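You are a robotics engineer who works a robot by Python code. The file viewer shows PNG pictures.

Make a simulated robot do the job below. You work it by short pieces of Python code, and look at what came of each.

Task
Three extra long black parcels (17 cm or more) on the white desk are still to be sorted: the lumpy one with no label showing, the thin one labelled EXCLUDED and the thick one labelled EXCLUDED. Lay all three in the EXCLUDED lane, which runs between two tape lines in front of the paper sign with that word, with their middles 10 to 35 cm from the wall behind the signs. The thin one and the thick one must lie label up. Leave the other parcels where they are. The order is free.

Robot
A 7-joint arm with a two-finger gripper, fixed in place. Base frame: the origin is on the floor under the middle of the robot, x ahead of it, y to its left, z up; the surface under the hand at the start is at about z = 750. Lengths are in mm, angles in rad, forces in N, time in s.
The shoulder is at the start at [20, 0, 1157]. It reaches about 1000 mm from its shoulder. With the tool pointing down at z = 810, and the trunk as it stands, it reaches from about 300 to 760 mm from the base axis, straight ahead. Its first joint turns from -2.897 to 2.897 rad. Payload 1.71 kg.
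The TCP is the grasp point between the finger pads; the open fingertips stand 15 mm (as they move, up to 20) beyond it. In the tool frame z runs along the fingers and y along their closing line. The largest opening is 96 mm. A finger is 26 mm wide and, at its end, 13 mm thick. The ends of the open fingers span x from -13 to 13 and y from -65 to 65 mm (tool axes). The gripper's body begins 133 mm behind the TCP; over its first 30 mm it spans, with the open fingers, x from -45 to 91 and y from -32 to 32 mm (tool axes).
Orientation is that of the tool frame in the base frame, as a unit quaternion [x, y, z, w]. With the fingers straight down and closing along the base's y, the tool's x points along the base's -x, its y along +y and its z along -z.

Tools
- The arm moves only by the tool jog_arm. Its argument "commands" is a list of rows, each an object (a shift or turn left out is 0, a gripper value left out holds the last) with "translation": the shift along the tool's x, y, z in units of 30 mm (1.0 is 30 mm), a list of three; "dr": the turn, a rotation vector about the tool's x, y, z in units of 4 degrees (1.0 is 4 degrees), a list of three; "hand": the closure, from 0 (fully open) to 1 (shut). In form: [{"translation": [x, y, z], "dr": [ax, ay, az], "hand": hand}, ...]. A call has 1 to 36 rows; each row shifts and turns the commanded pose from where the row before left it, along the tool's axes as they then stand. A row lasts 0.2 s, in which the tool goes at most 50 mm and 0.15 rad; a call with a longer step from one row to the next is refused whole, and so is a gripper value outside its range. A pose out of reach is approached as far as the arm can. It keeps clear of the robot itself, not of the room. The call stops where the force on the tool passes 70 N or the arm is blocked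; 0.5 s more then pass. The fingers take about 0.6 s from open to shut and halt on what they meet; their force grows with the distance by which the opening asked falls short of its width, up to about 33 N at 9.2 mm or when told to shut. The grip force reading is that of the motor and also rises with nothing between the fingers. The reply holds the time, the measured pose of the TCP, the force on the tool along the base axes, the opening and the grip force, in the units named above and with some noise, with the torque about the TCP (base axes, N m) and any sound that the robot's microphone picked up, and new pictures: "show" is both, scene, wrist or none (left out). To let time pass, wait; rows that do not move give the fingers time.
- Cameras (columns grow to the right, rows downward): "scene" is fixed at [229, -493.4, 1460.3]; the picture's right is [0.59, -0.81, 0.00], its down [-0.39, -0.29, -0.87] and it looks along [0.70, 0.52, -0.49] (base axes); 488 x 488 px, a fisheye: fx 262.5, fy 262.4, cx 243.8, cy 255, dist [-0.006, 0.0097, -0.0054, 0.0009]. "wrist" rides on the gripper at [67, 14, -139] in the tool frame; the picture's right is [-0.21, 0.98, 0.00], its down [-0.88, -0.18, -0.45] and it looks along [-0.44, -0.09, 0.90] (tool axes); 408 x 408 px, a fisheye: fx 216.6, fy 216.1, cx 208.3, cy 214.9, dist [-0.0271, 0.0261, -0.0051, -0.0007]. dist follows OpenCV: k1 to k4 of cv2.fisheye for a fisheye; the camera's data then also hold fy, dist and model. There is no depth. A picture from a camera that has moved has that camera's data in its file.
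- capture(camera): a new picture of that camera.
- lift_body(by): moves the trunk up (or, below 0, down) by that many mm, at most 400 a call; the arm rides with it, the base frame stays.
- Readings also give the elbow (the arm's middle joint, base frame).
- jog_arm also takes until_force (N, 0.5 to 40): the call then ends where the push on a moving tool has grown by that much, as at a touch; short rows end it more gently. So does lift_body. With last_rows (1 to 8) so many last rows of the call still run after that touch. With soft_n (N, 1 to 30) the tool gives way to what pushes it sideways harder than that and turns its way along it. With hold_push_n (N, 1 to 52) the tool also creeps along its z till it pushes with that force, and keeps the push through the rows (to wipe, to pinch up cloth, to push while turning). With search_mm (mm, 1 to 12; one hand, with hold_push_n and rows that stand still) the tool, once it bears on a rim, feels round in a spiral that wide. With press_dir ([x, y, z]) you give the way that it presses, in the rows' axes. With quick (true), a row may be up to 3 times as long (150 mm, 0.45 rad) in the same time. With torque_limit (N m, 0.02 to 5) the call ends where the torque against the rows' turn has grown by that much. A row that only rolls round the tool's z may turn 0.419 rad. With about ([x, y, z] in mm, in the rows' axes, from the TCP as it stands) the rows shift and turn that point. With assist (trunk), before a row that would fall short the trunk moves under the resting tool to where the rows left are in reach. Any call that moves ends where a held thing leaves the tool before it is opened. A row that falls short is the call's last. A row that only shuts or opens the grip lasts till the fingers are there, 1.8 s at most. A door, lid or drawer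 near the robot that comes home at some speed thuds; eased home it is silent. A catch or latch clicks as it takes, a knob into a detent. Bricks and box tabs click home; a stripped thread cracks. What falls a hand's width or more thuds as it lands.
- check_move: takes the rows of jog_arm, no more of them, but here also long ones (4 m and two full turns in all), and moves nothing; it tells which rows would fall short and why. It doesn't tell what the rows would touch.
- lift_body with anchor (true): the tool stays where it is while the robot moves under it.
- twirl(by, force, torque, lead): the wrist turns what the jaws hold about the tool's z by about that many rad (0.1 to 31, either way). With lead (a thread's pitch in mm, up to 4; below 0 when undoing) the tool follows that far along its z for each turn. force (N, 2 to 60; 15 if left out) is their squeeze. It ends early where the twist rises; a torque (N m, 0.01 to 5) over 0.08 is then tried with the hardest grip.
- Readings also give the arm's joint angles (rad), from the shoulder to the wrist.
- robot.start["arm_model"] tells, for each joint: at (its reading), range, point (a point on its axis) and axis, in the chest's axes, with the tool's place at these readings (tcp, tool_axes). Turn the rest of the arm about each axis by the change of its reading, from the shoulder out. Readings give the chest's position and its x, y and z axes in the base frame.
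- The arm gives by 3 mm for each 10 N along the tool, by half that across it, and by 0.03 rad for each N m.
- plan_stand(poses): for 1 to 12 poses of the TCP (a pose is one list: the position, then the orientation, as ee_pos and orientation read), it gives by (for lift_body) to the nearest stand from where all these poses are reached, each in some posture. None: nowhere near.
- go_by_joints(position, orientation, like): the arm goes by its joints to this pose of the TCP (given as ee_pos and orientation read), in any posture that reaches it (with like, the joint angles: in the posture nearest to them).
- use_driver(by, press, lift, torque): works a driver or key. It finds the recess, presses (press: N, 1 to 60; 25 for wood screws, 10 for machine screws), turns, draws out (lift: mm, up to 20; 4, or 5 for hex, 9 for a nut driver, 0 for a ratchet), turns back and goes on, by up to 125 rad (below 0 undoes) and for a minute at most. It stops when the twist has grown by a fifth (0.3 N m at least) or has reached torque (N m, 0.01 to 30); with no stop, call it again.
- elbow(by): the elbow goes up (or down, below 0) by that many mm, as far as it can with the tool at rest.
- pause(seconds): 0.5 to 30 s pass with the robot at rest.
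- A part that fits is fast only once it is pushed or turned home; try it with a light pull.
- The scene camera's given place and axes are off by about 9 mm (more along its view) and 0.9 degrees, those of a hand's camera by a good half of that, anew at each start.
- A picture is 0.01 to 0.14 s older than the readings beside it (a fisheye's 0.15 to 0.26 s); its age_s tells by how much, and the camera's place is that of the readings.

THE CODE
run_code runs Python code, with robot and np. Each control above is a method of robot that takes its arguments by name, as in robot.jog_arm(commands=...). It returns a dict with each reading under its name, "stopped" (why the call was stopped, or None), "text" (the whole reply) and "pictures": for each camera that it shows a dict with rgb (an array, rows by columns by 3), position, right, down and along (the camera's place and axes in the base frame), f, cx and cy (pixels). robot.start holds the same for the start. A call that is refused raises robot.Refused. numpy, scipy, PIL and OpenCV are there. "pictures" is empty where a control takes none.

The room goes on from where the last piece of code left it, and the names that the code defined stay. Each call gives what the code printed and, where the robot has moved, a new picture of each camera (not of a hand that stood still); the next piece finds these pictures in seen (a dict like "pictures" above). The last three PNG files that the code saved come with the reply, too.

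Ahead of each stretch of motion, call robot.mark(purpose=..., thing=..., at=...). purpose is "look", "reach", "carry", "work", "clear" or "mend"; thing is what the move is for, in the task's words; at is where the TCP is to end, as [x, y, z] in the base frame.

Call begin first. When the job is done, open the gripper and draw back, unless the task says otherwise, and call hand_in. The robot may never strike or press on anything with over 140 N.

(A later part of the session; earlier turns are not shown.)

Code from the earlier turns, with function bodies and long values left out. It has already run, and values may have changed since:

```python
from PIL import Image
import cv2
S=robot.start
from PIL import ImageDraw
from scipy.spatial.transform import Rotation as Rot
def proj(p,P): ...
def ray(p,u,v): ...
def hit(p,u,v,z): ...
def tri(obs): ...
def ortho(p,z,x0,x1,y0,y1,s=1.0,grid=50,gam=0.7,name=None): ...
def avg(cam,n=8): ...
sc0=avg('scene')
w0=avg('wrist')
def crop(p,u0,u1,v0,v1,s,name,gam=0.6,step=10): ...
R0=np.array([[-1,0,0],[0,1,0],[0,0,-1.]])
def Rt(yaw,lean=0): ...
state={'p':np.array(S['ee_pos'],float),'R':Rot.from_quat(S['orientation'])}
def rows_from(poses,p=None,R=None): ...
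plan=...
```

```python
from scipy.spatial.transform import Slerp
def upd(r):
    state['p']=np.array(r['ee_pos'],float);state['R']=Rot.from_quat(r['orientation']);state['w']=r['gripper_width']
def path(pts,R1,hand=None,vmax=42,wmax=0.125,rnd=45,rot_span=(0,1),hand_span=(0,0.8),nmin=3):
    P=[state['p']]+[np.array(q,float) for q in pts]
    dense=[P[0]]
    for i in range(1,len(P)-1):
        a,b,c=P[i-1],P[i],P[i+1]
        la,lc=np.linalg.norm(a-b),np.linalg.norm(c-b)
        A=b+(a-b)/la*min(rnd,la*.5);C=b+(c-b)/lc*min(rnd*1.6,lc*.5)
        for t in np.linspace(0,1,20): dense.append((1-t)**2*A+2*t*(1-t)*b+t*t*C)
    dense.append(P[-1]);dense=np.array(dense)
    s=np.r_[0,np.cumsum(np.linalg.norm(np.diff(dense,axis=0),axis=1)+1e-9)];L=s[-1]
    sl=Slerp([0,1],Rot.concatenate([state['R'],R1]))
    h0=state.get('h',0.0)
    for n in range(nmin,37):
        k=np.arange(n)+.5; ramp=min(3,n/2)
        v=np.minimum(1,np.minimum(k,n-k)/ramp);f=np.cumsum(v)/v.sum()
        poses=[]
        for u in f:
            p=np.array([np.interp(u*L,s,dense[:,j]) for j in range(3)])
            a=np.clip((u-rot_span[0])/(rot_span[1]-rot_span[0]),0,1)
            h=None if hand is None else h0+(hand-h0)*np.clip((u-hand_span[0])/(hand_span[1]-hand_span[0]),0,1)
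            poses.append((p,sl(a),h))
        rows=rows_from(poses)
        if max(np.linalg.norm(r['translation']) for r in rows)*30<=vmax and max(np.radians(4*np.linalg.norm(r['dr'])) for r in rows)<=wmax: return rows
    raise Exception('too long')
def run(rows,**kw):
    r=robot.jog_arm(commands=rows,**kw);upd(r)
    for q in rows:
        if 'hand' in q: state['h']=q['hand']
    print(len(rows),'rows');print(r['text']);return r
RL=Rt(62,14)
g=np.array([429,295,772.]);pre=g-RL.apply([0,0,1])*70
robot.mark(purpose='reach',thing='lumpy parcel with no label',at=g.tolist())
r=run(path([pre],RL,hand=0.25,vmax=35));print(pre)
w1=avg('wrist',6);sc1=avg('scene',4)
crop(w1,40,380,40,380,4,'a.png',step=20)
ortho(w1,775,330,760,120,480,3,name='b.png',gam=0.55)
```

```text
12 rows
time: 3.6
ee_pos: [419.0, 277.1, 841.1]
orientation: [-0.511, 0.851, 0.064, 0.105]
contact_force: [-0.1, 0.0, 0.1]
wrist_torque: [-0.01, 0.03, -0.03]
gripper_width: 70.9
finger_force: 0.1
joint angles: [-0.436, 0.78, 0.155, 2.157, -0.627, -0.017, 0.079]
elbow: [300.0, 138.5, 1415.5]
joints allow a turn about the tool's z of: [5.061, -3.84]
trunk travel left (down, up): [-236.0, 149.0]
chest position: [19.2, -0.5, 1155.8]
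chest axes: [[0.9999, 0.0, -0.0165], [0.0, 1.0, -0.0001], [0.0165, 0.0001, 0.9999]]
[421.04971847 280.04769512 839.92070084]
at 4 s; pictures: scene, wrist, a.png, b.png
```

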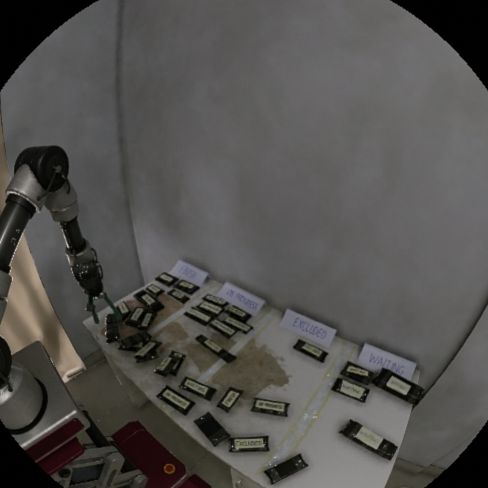

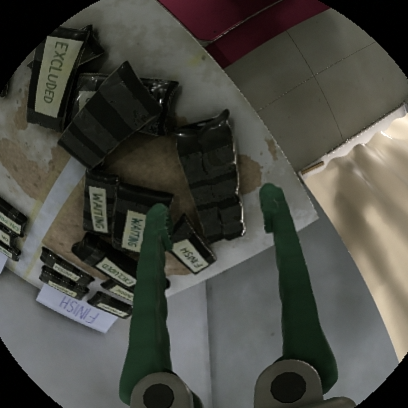

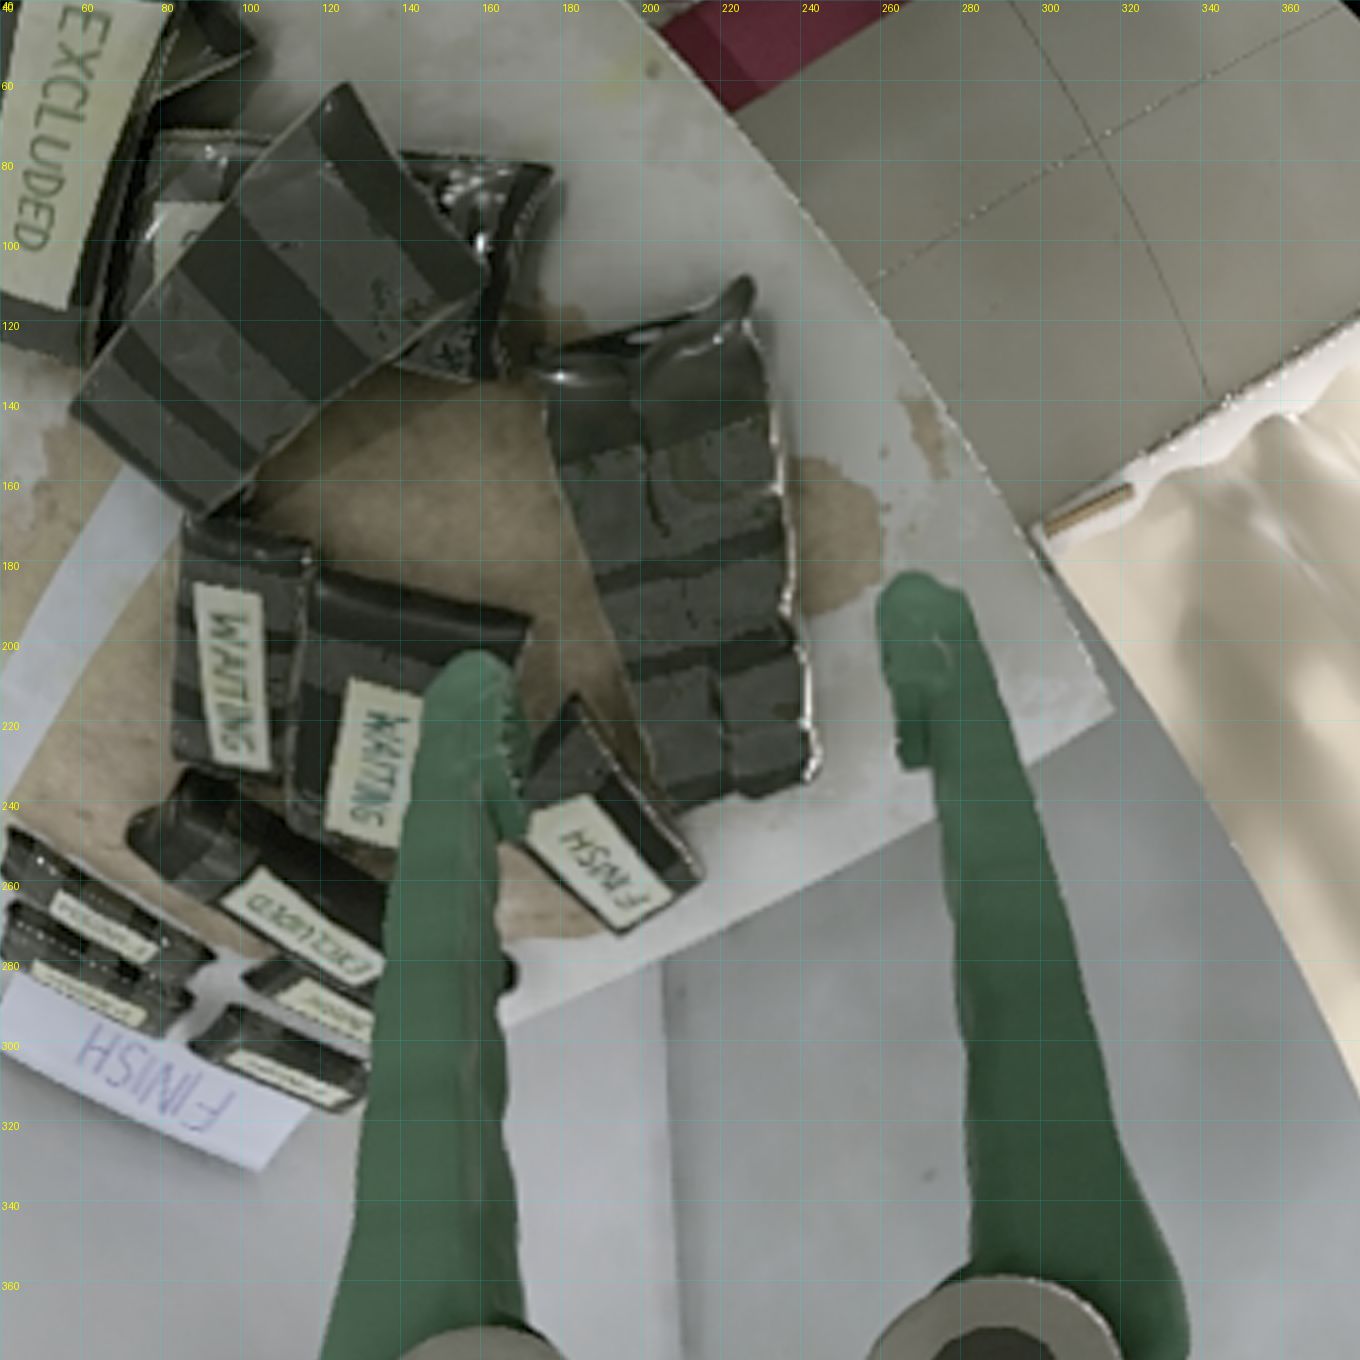

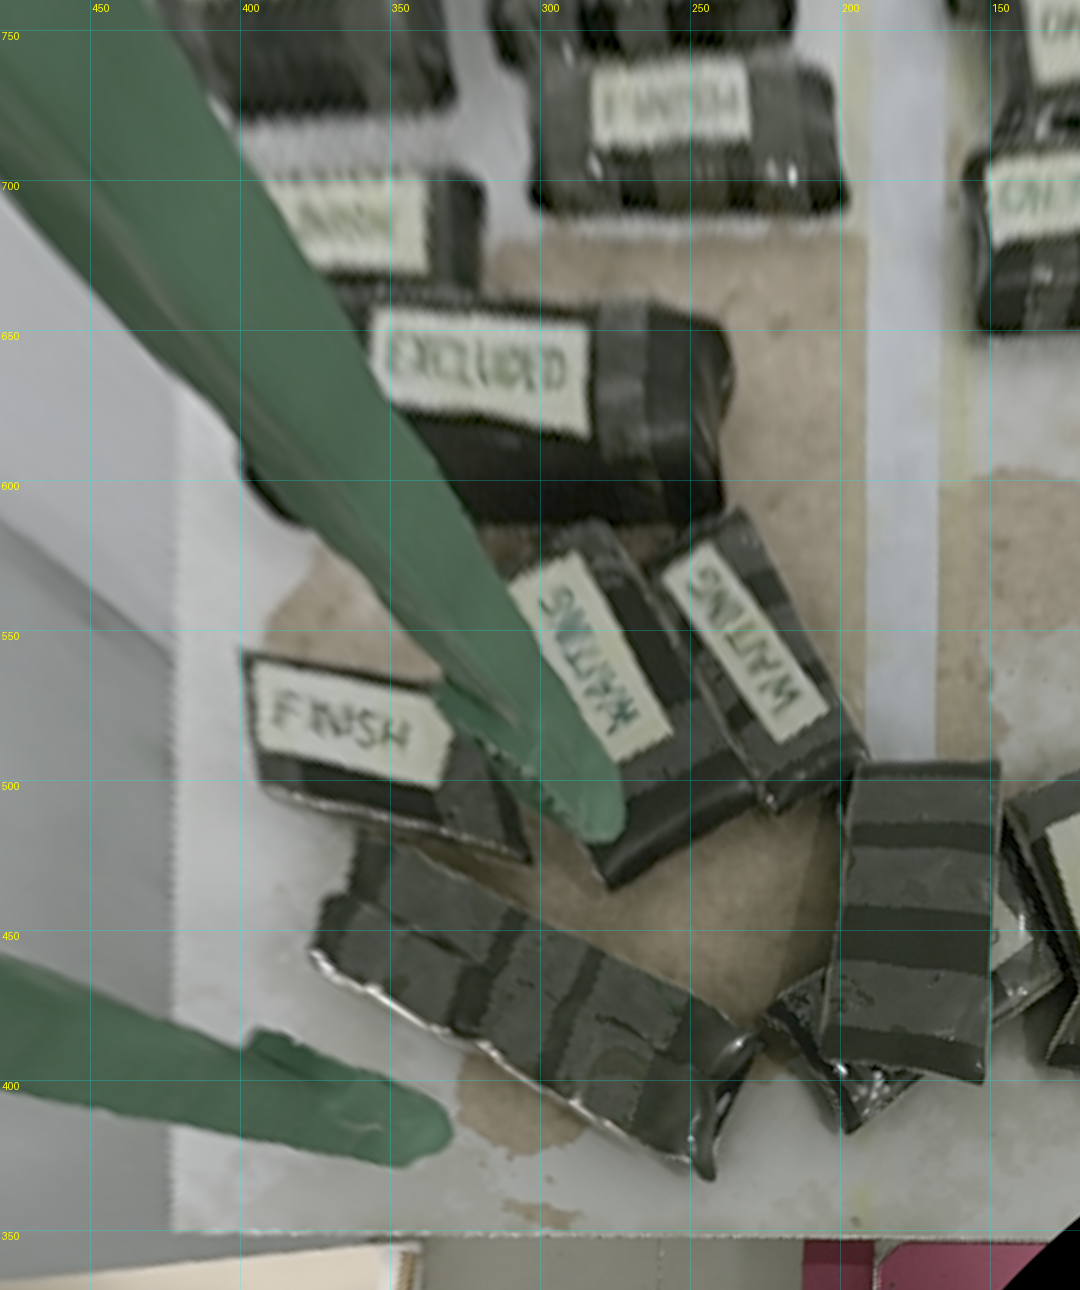

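```python
def cur():
    r=robot.capture(camera='wrist');return r
r_=cur();print(r_.keys());print(r_['text'])
w0['tp']=np.array(S['ee_pos'],float);w0['tR']=Rot.from_quat(S['orientation'])
w1['tp']=state['p'].copy();w1['tR']=state['R']
for w in (w0,w1):
    print(w['tR'].inv().apply(w['position']-w['tp']).round(2),[w['tR'].inv().apply(w[k]).round(4) for k in('right','down','along')])
ortho(w0,750,330,780,50,480,3,name='a.png',gam=0.7)
ortho(w1,750,330,780,50,480,3,name='b.png',gam=0.7)
ortho(sc0,750,330,780,50,480,3,name='c.png',gam=0.7)
```

```text
dict_keys(['stopped', 'text', 'taken', 'pictures'])
taken
[  65.56   14.08 -139.01] [array([-2.071e-01,  9.783e-01,  6.000e-04]), array([-0.8753, -0.1849, -0.4469]), array([-0.4371, -0.0931,  0.8947])]
[  66.57   13.66 -139.44] [array([-0.2046,  0.9789,  0.0023]), array([-0.8773, -0.1824, -0.4441]), array([-0.4342, -0.0928,  0.896 ])]
at 4 s; pictures: a.png, b.png, c.png
```

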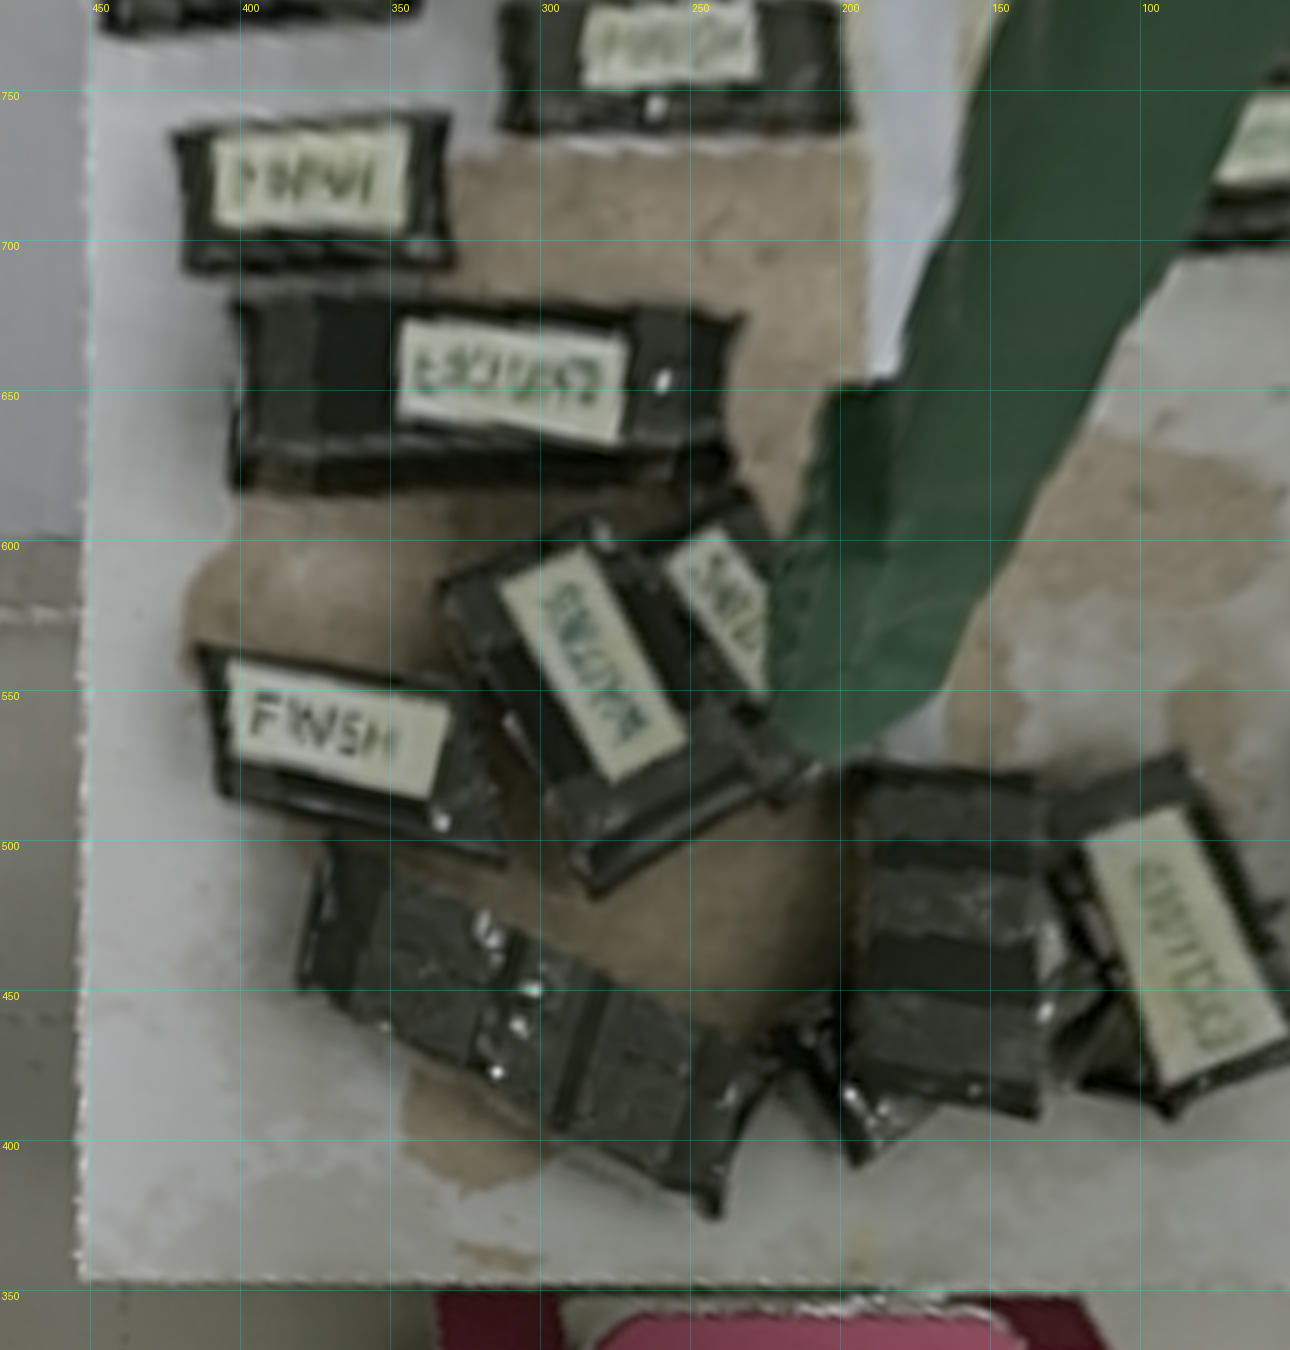

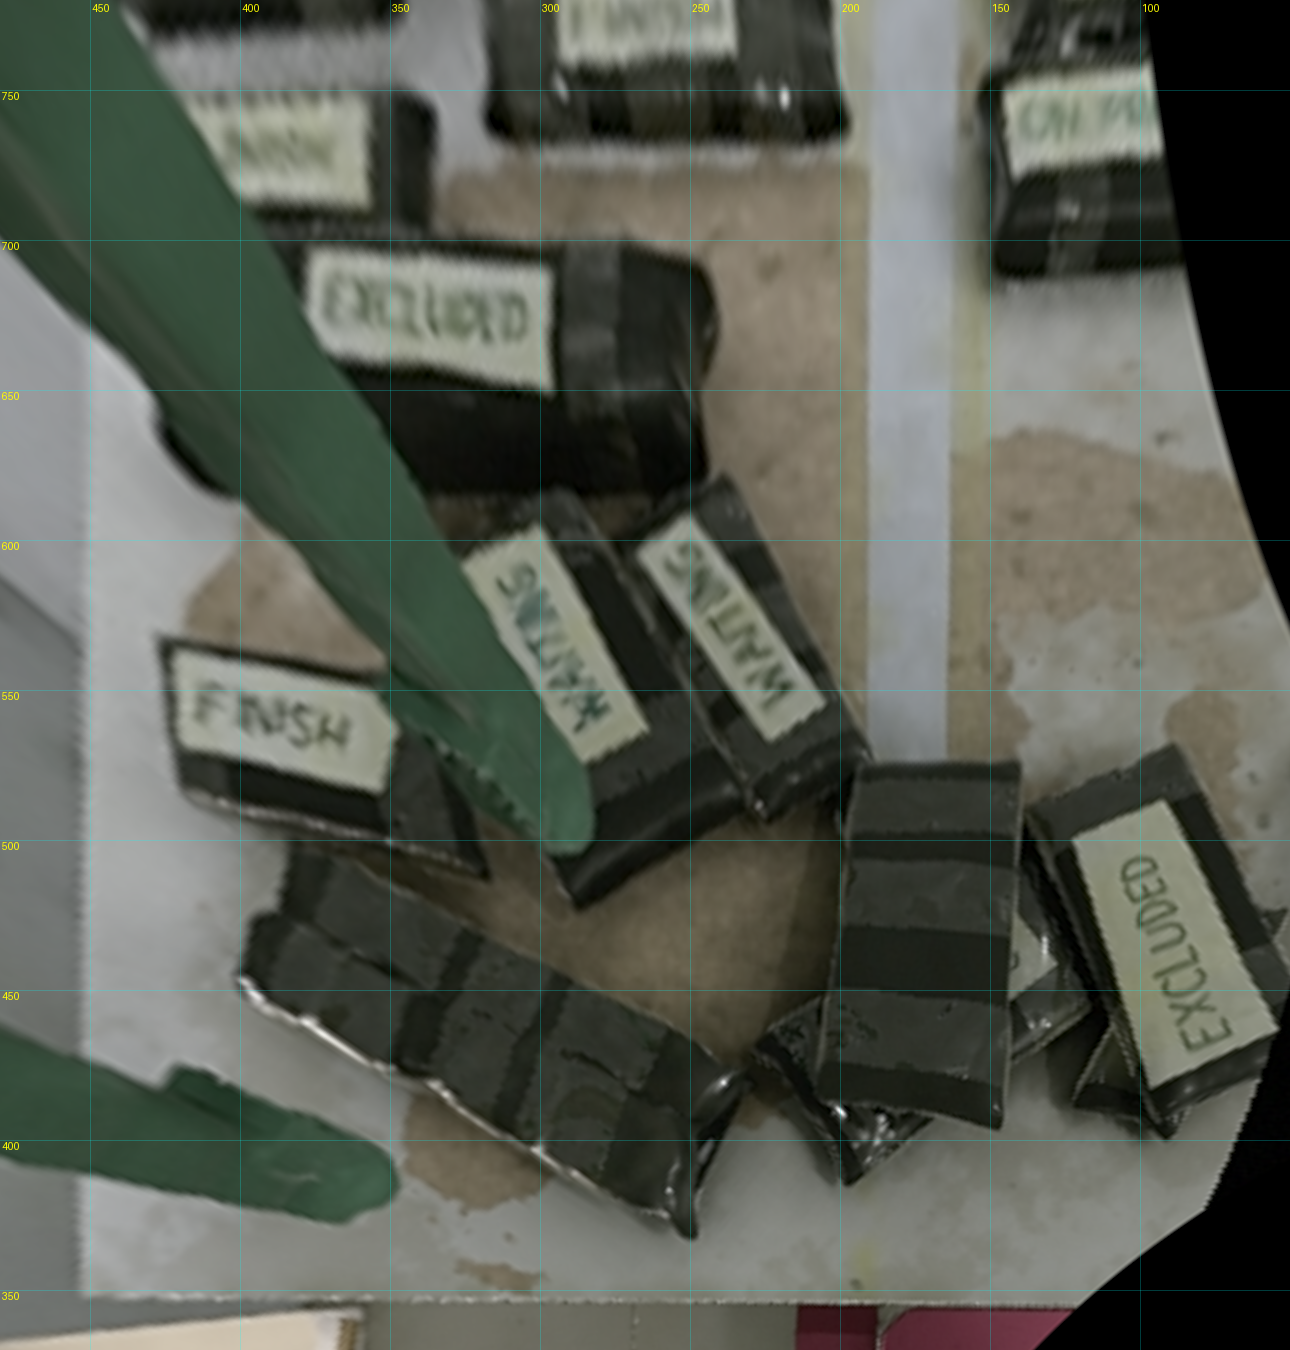

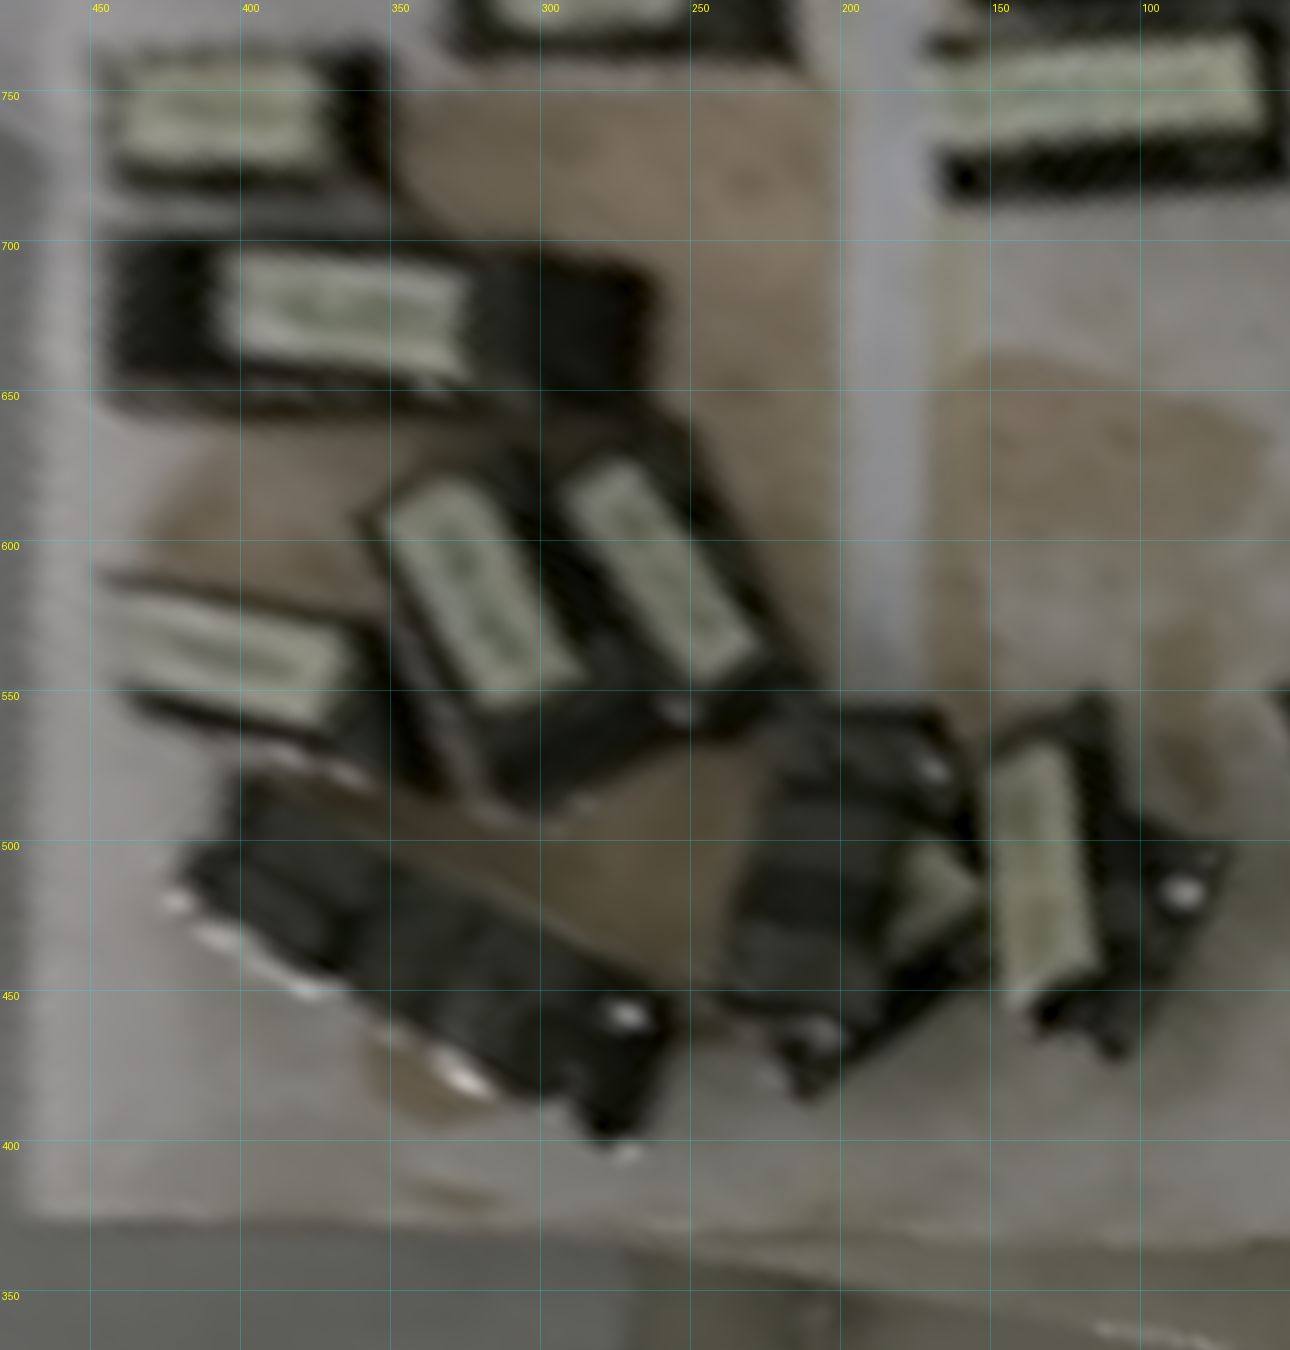

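```python
from scipy.optimize import least_squares
# nominal mount from the start picture (tool then straight down)
def Cm(p): 
    M=np.stack([p['right'],p['down'],p['along']],1);U,_,V=np.linalg.svd(M);return U@V
def corr(p,d):
    q=dict(p);M=Cm(p);q['position']=p['position']+M@d[:3];M=M@Rot.from_rotvec(d[3:]).as_matrix()
    q['right'],q['down'],q['along']=M.T;return q
views={'w0':w0,'w1':w1,'sc':sc0}
def o2p(v,px,py,z=750,x1=780,y1=480,s=3): return proj(views[v],np.array([x1-py/s,y1-px/s,z]))
F=[]
def add(desk,o=None,**k):
    o=o or {}
    F.append((desk,{v:o2p(v,*q,**o) for v,q in k.items()}))
add(1,w0=(79,1280),w1=(81,1296),sc=(22,1218));add(1,w0=(497,1257),w1=(499,1276),sc=(450,1196));add(1,w0=(864,1245),w1=(866,1260))
add(1,w0=(765,250),w1=(768,266),sc=(745,183));add(1,w0=(1168,398),w1=(1165,412));add(1,w0=(868,155),w1=(868,168),sc=(840,95))
add(0,w0=(628,336),w1=(553,268),sc=(470,280));add(0,w0=(617,443),w1=(553,394),sc=(468,381));add(0,w0=(402,319),w1=(308,251),sc=(218,252))
add(0,w0=(229,661),w1=(175,653));add(0,w0=(231,756),w1=(184,749));add(0,w0=(433,798),w1=(386,793),sc=(325,725))
add(0,w0=(581,546),w1=(538,525),sc=(465,475));add(0,w0=(688,739),w1=(651,730),sc=(585,675))
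add(0,w0=(718,526),w1=(690,516),sc=(628,455));add(0,w0=(664,566),w1=(637,556))
add(0,w0=(1083,839),w1=(1072,838));add(0,w0=(1174,806),w1=(1165,800));add(0,w0=(1172,1083),w1=(1152,1088))
add(0,w0=(716,1218),w1=(693,1238));add(0,w0=(594,899),w1=(577,909));add(0,w0=(505,866),w1=(490,880))
add(0,w0=(603,982),w1=(562,982));add(0,w0=(517,938),w1=(470,930))
# desk points seen by the scene camera and the first wrist picture
big=dict(x1=1100,y1=550,s=1.1)
add(1,big,w0=(977,481),sc=(974,464));add(1,big,w0=(752,375),sc=(748,356));add(0,big,w0=(797,249),sc=(799,236));add(0,big,w0=(1037,249),sc=(1031,237))
add(0,big,w0=(876,114),sc=(775,116));add(0,big,w0=(1140,114),sc=(1024,124));add(0,big,w0=(355,117),sc=(287,107));add(0,big,w0=(686,502),sc=(650,484))
def BA():
    wv=[v for v in views if v!='sc']
    X0=np.array([tri([(views[v],*uv) for v,uv in o.items()])[0] for d,o in F])
    def unpack(x):
        c={}
        for i,v in enumerate(wv): c[v]=corr(views[v],x[:6]+x[13+6*i:19+6*i])
        c['sc']=corr(sc0,x[6:12]);return c,x[13+6*len(wv):].reshape(-1,3)
    def res(x):
        c,X=unpack(x);r=[x[:3]/3.5,x[3:6]/0.006,x[6:9]/7,x[9:12]/0.011,[(x[12]-750)/5]]
        for i in range(len(wv)): r+= [x[13+6*i:16+6*i]/0.3,x[16+6*i:19+6*i]/0.001]
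        for (d,o),P in zip(F,X):
            for v,uv in o.items(): r.append((proj(c[v],P)-uv)/0.45)
            if d:r.append([(P[2]-x[12])/0.2])
        return np.concatenate(r)
    x0=np.r_[np.zeros(12),750,np.zeros(6*len(wv)),X0.ravel()]
    s=least_squares(res,x0,loss='soft_l1',x_scale='jac');cov=np.linalg.inv(s.jac.T@s.jac)
    np.set_printoptions(suppress=True,precision=4)
    print('wrist',s.x[:6],'\nscene',s.x[6:12],'\ndesk',s.x[12],'\nsd',np.sqrt(np.diag(cov))[:13],'rms',np.sqrt(np.mean(s.fun**2)))
    return s.x[:6],s.x[6:12],s.x[12],unpack(s.x)[1]
dw,ds,zd,X=BA();print(X.round(1))
# fingertip overlay
def overlay(I,p,pts,u0,v0,s,col):
    D=ImageDraw.Draw(I);uv=(proj(p,pts)-[u0,v0])*s;D.line([tuple(q) for q in uv],fill=col)
I=crop(w0,110,320,165,270,7,'a.png')
for p,col in((w0,'red'),(corr(w0,dw),'yellow')):
  for sg in(-1,1):
    for z in(15,-15):
        b=np.array([[-13,48*sg,z],[13,48*sg,z],[13,63*sg,z],[-13,63*sg,z],[-13,48*sg,z]])
        overlay(I,p,Rt(0,0).apply(b)+w0['position']-Rt(0,0).apply([66.6,13.9,-139.2]),110,165,7,col)
I.save('a.png')
ortho(corr(w1,dw),772,350,530,200,410,6,name='b.png',gam=0.55,grid=10)
```

```text
wrist [-5.241  -0.4858 -0.5307  0.0019  0.0012  0.    ] 
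scene [ -6.9569   6.9225 -10.265   -0.005   -0.0035  -0.0123] 
desk 749.9057201514963 
sd [1.7493 2.1305 2.5505 0.0034 0.0038 0.0046 7.2442 6.5858 7.5615 0.006
 0.0067 0.0045 3.0179] rms 0.44757668050482086
[[ 350.9  449.2  749.9]
 [ 358.   309.8  749.9]
 [ 363.1  187.4  749.9]
 [ 693.9  220.3  749.9]
 [ 645.    87.9  749.9]
 [ 725.2  187.1  749.9]
 [ 642.5  276.   782. ]
 [ 612.   278.   778.4]
 [ 647.   345.3  782.6]
 [ 549.1  399.1  766.8]
 [ 520.4  398.   765.2]
 [ 505.4  333.8  767.8]
 [ 585.1  286.9  769.3]
 [ 524.   252.9  768.4]
 [ 594.3  242.1  764. ]
 [ 581.5  258.8  764. ]
 [ 493.5  124.3  765.2]
 [ 503.1   97.1  768.2]
 [ 413.   105.6  778.3]
 [ 370.3  241.7  763.1]
 [ 475.5  279.9  758.2]
 [ 486.2  308.9  756.1]
 [ 447.   279.6  769.6]
 [ 462.   306.8  770.6]
 [ 661.3 -341.   749.9]
 [ 756.3 -136.2  749.9]
 [ 871.  -178.8  747. ]
 [ 868.  -390.7  751.3]
 [ 925.3 -180.   795.5]
 [ 922.9 -390.4  796.2]
 [ 934.5  238.   787.4]
 [ 630.4  -59.1  766. ]]
at 4 s; pictures: a.png, b.png
```

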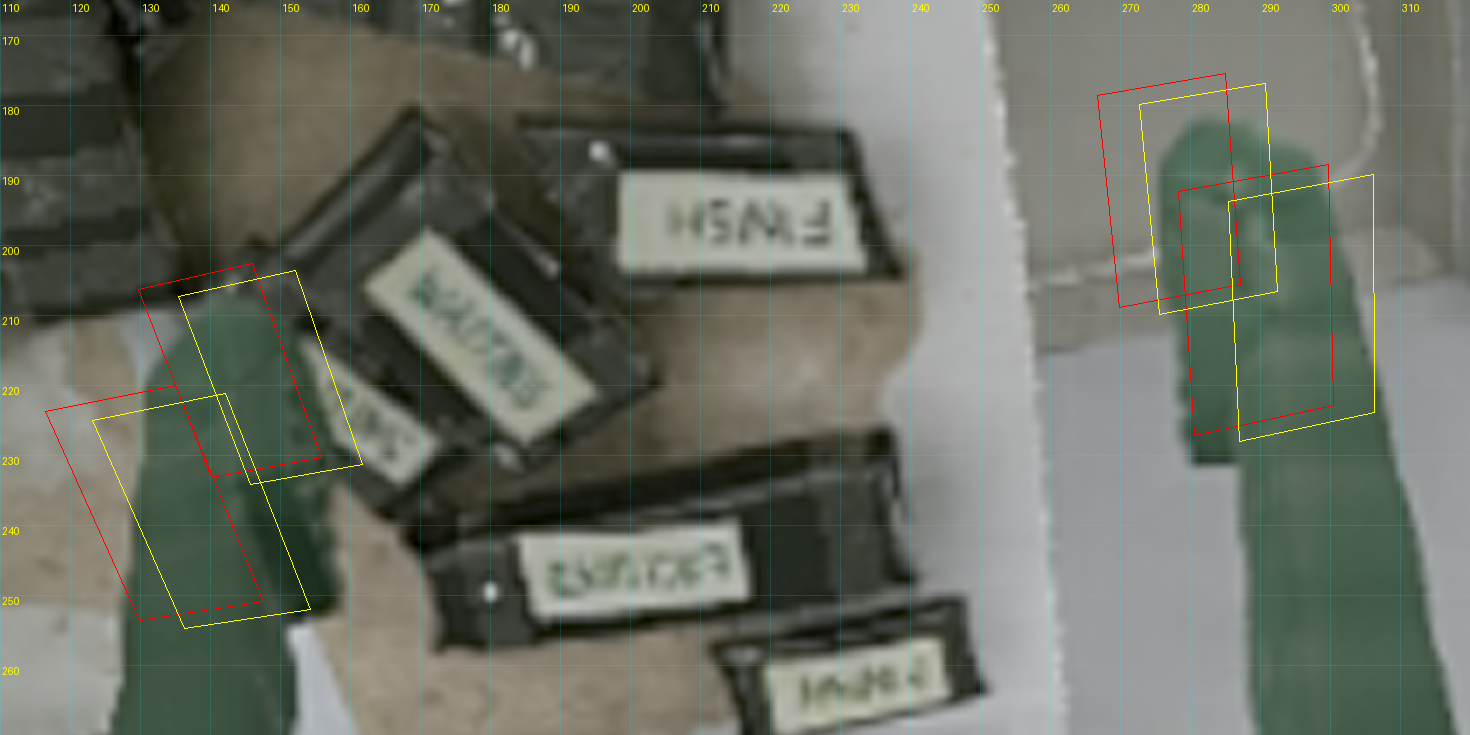

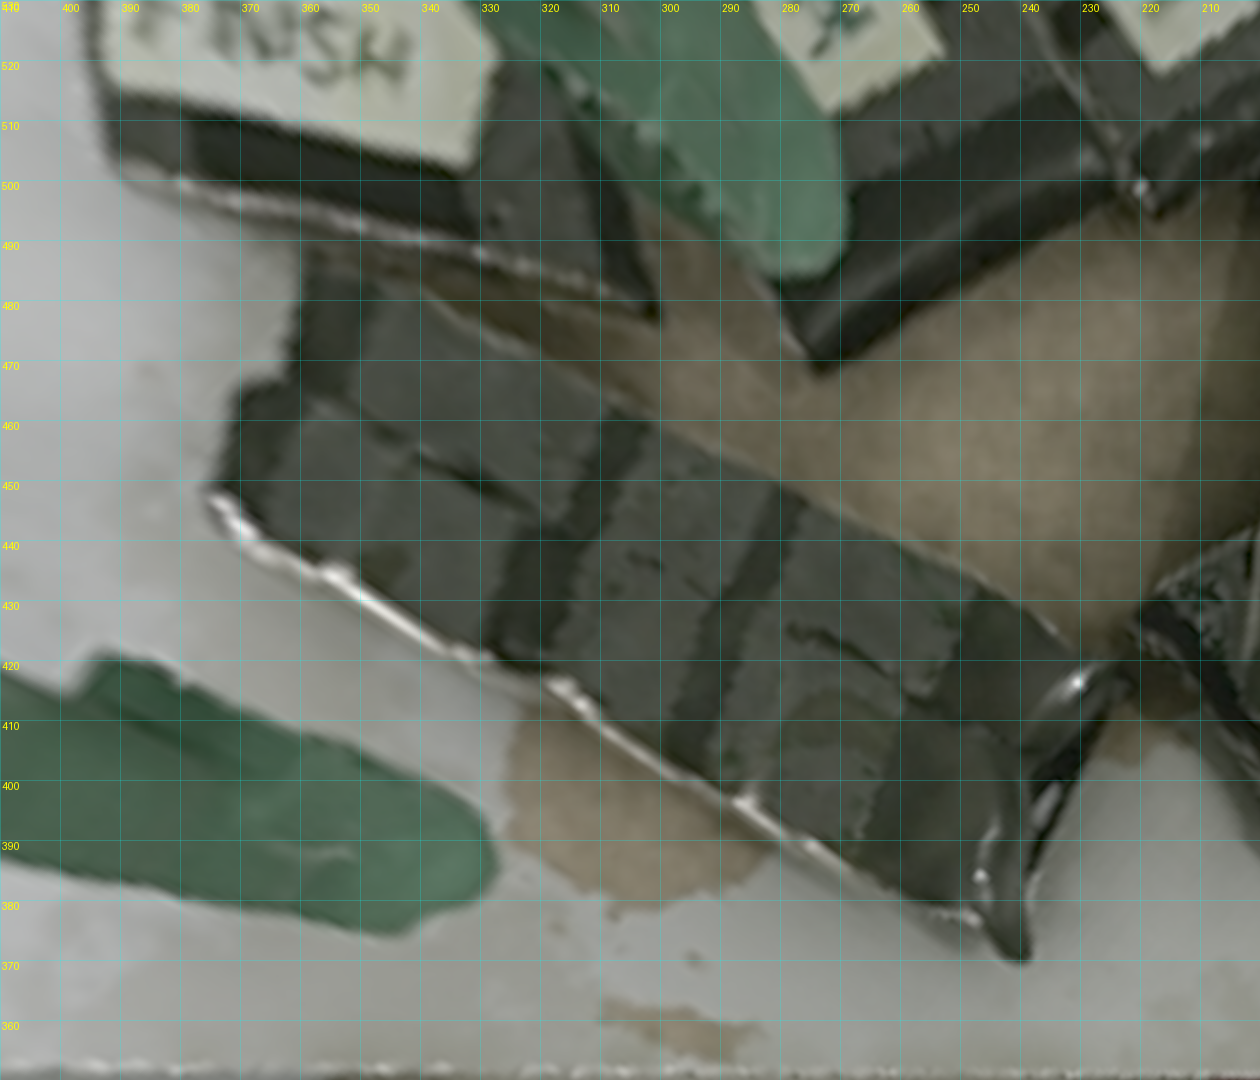

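```python
ps=[robot.capture(camera='wrist')['pictures']['wrist'] for i in range(4)]
print([ (p['position'],p['along']) for p in ps])
RL=Rt(61.5,14)
g=np.array([425.2,288.3,773.])
robot.mark(purpose='reach',thing='lumpy parcel with no label',at=g.tolist())
r=run(path([g],RL,hand=0.30,vmax=20,hand_span=(0,0.05)))
w2=avg('wrist',4)
crop(w2,100,330,110,320,6,'a.png',step=20)
```

```text
[(array([360.8, 196.4, 960.1]), array([ 0.3814,  0.5217, -0.7631])), (array([360.8, 196.4, 960.1]), array([ 0.3814,  0.5217, -0.7631])), (array([360.8, 196.4, 960.1]), array([ 0.3814,  0.5217, -0.7631])), (array([360.8, 196.4, 960.1]), array([ 0.3814,  0.5217, -0.7631]))]
6 rows
time: 5.1
ee_pos: [426.4, 291.9, 771.6]
orientation: [-0.508, 0.853, 0.061, 0.105]
contact_force: [-0.3, 1.2, 1.0]
wrist_torque: [0.02, 0.02, 0.0]
gripper_width: 66.8
finger_force: 0.0
joint angles: [-0.545, 0.956, 0.047, 2.061, -0.583, -0.122, 0.08]
elbow: [319.1, 184.9, 1356.9]
joints allow a turn about the tool's z of: [5.236, -4.538]
trunk travel left (down, up): [-236.0, 149.0]
chest position: [19.2, -0.4, 1155.8]
chest axes: [[0.9999, 0.0, -0.0165], [0.0, 1.0, -0.0001], [0.0165, 0.0001, 0.9999]]
at 5 s; pictures: scene, wrist, a.png
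```

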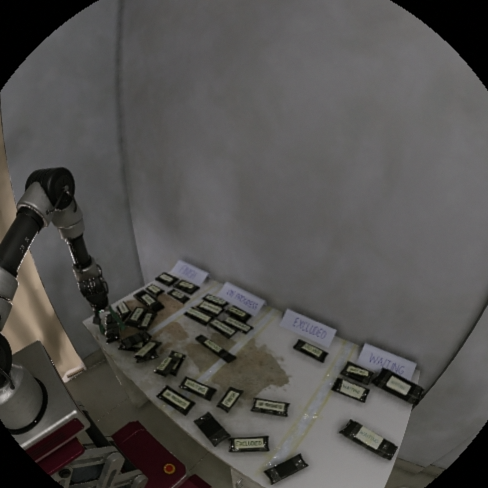

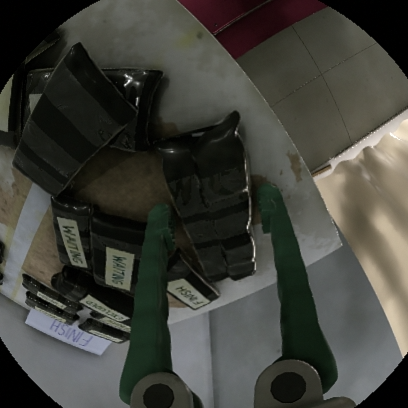

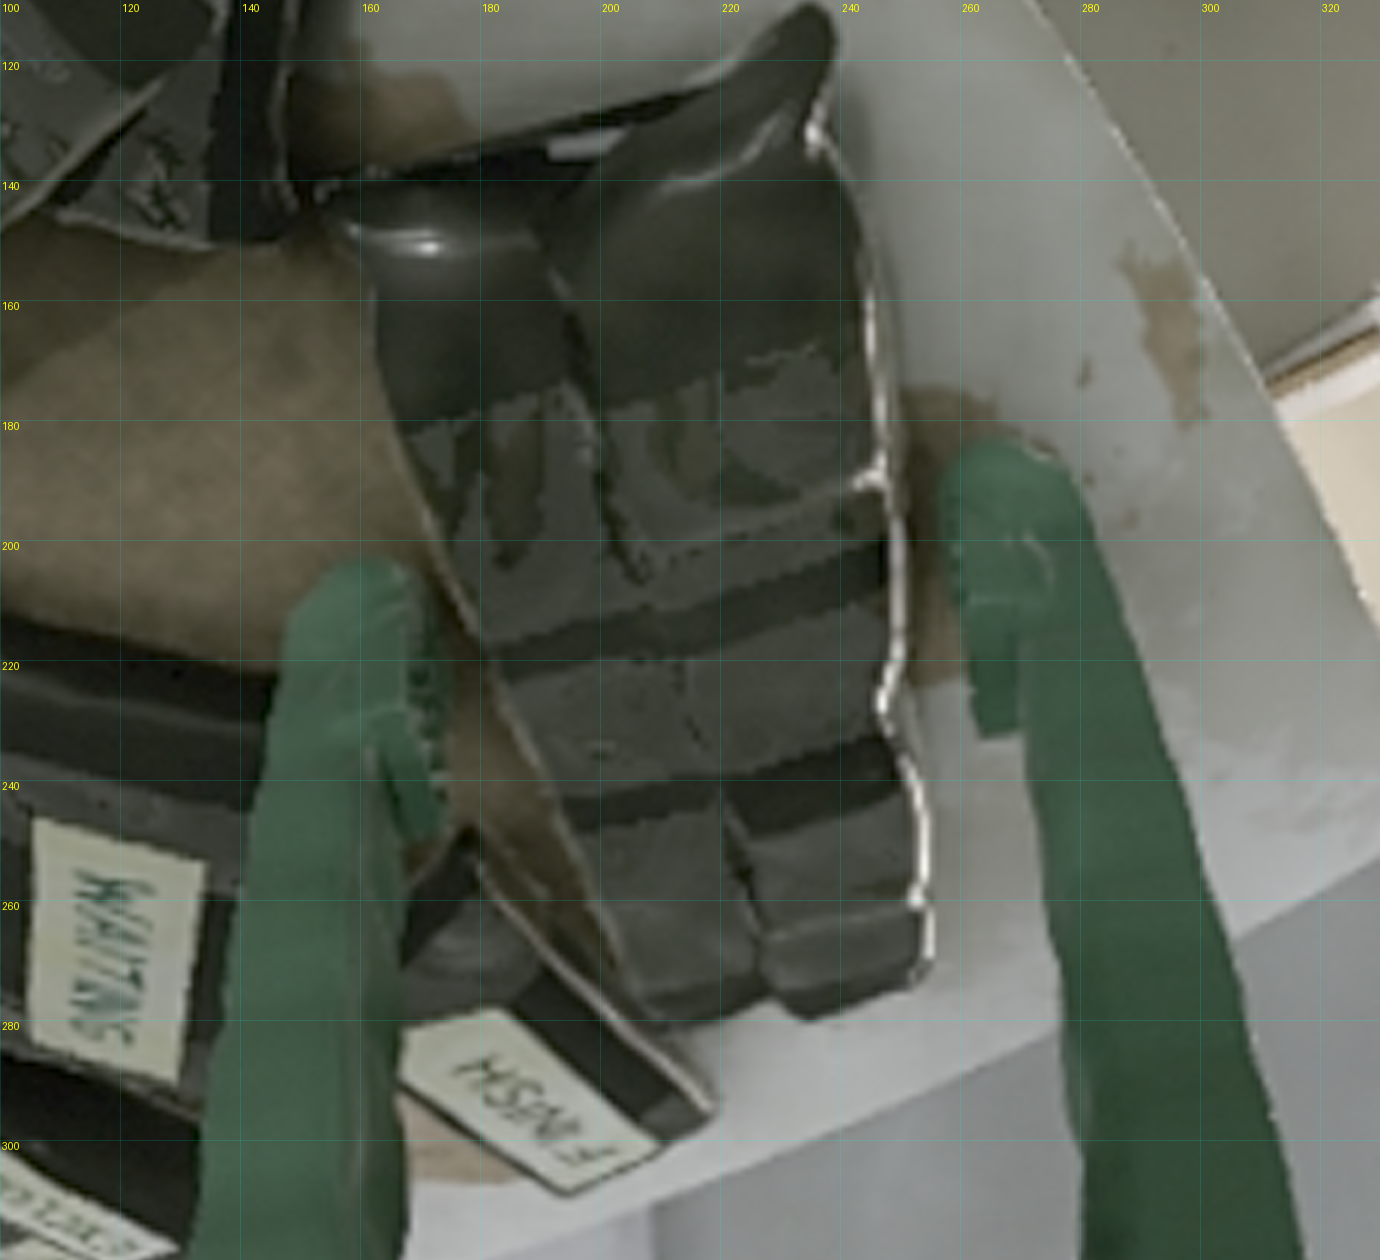

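```python
r=run([{'hand':0.60}])
w3=avg('wrist',4)
crop(w3,100,330,100,320,6,'a.png',step=20)
ortho(corr(sc0,ds),757,480,980,-500,60,2.4,name='b.png',gam=0.8)
ortho(corr(w3,dw),768,350,530,200,410,6,name='c.png',gam=0.55,grid=10)
```

```text
1 rows
time: 5.7
ee_pos: [426.2, 292.2, 771.7]
orientation: [-0.507, 0.854, 0.061, 0.104]
contact_force: [0.1, 0.1, -0.1]
mean force: [0.36, 0.25, 0.36]
wrist_torque: [-0.02, -0.04, 0.02]
gripper_width: 52.1
finger_force: 33.3
joint angles: [-0.545, 0.956, 0.047, 2.061, -0.583, -0.124, 0.08]
elbow: [320.9, 182.7, 1355.4]
joints allow a turn about the tool's z of: [5.236, -4.538]
trunk travel left (down, up): [-236.0, 149.0]
chest position: [19.4, -0.5, 1155.8]
chest axes: [[0.9999, 0.0, -0.0166], [0.0, 1.0, -0.0001], [0.0166, 0.0001, 0.9999]]
at 6 s; pictures: scene, wrist, a.png, b.png, c.png
```

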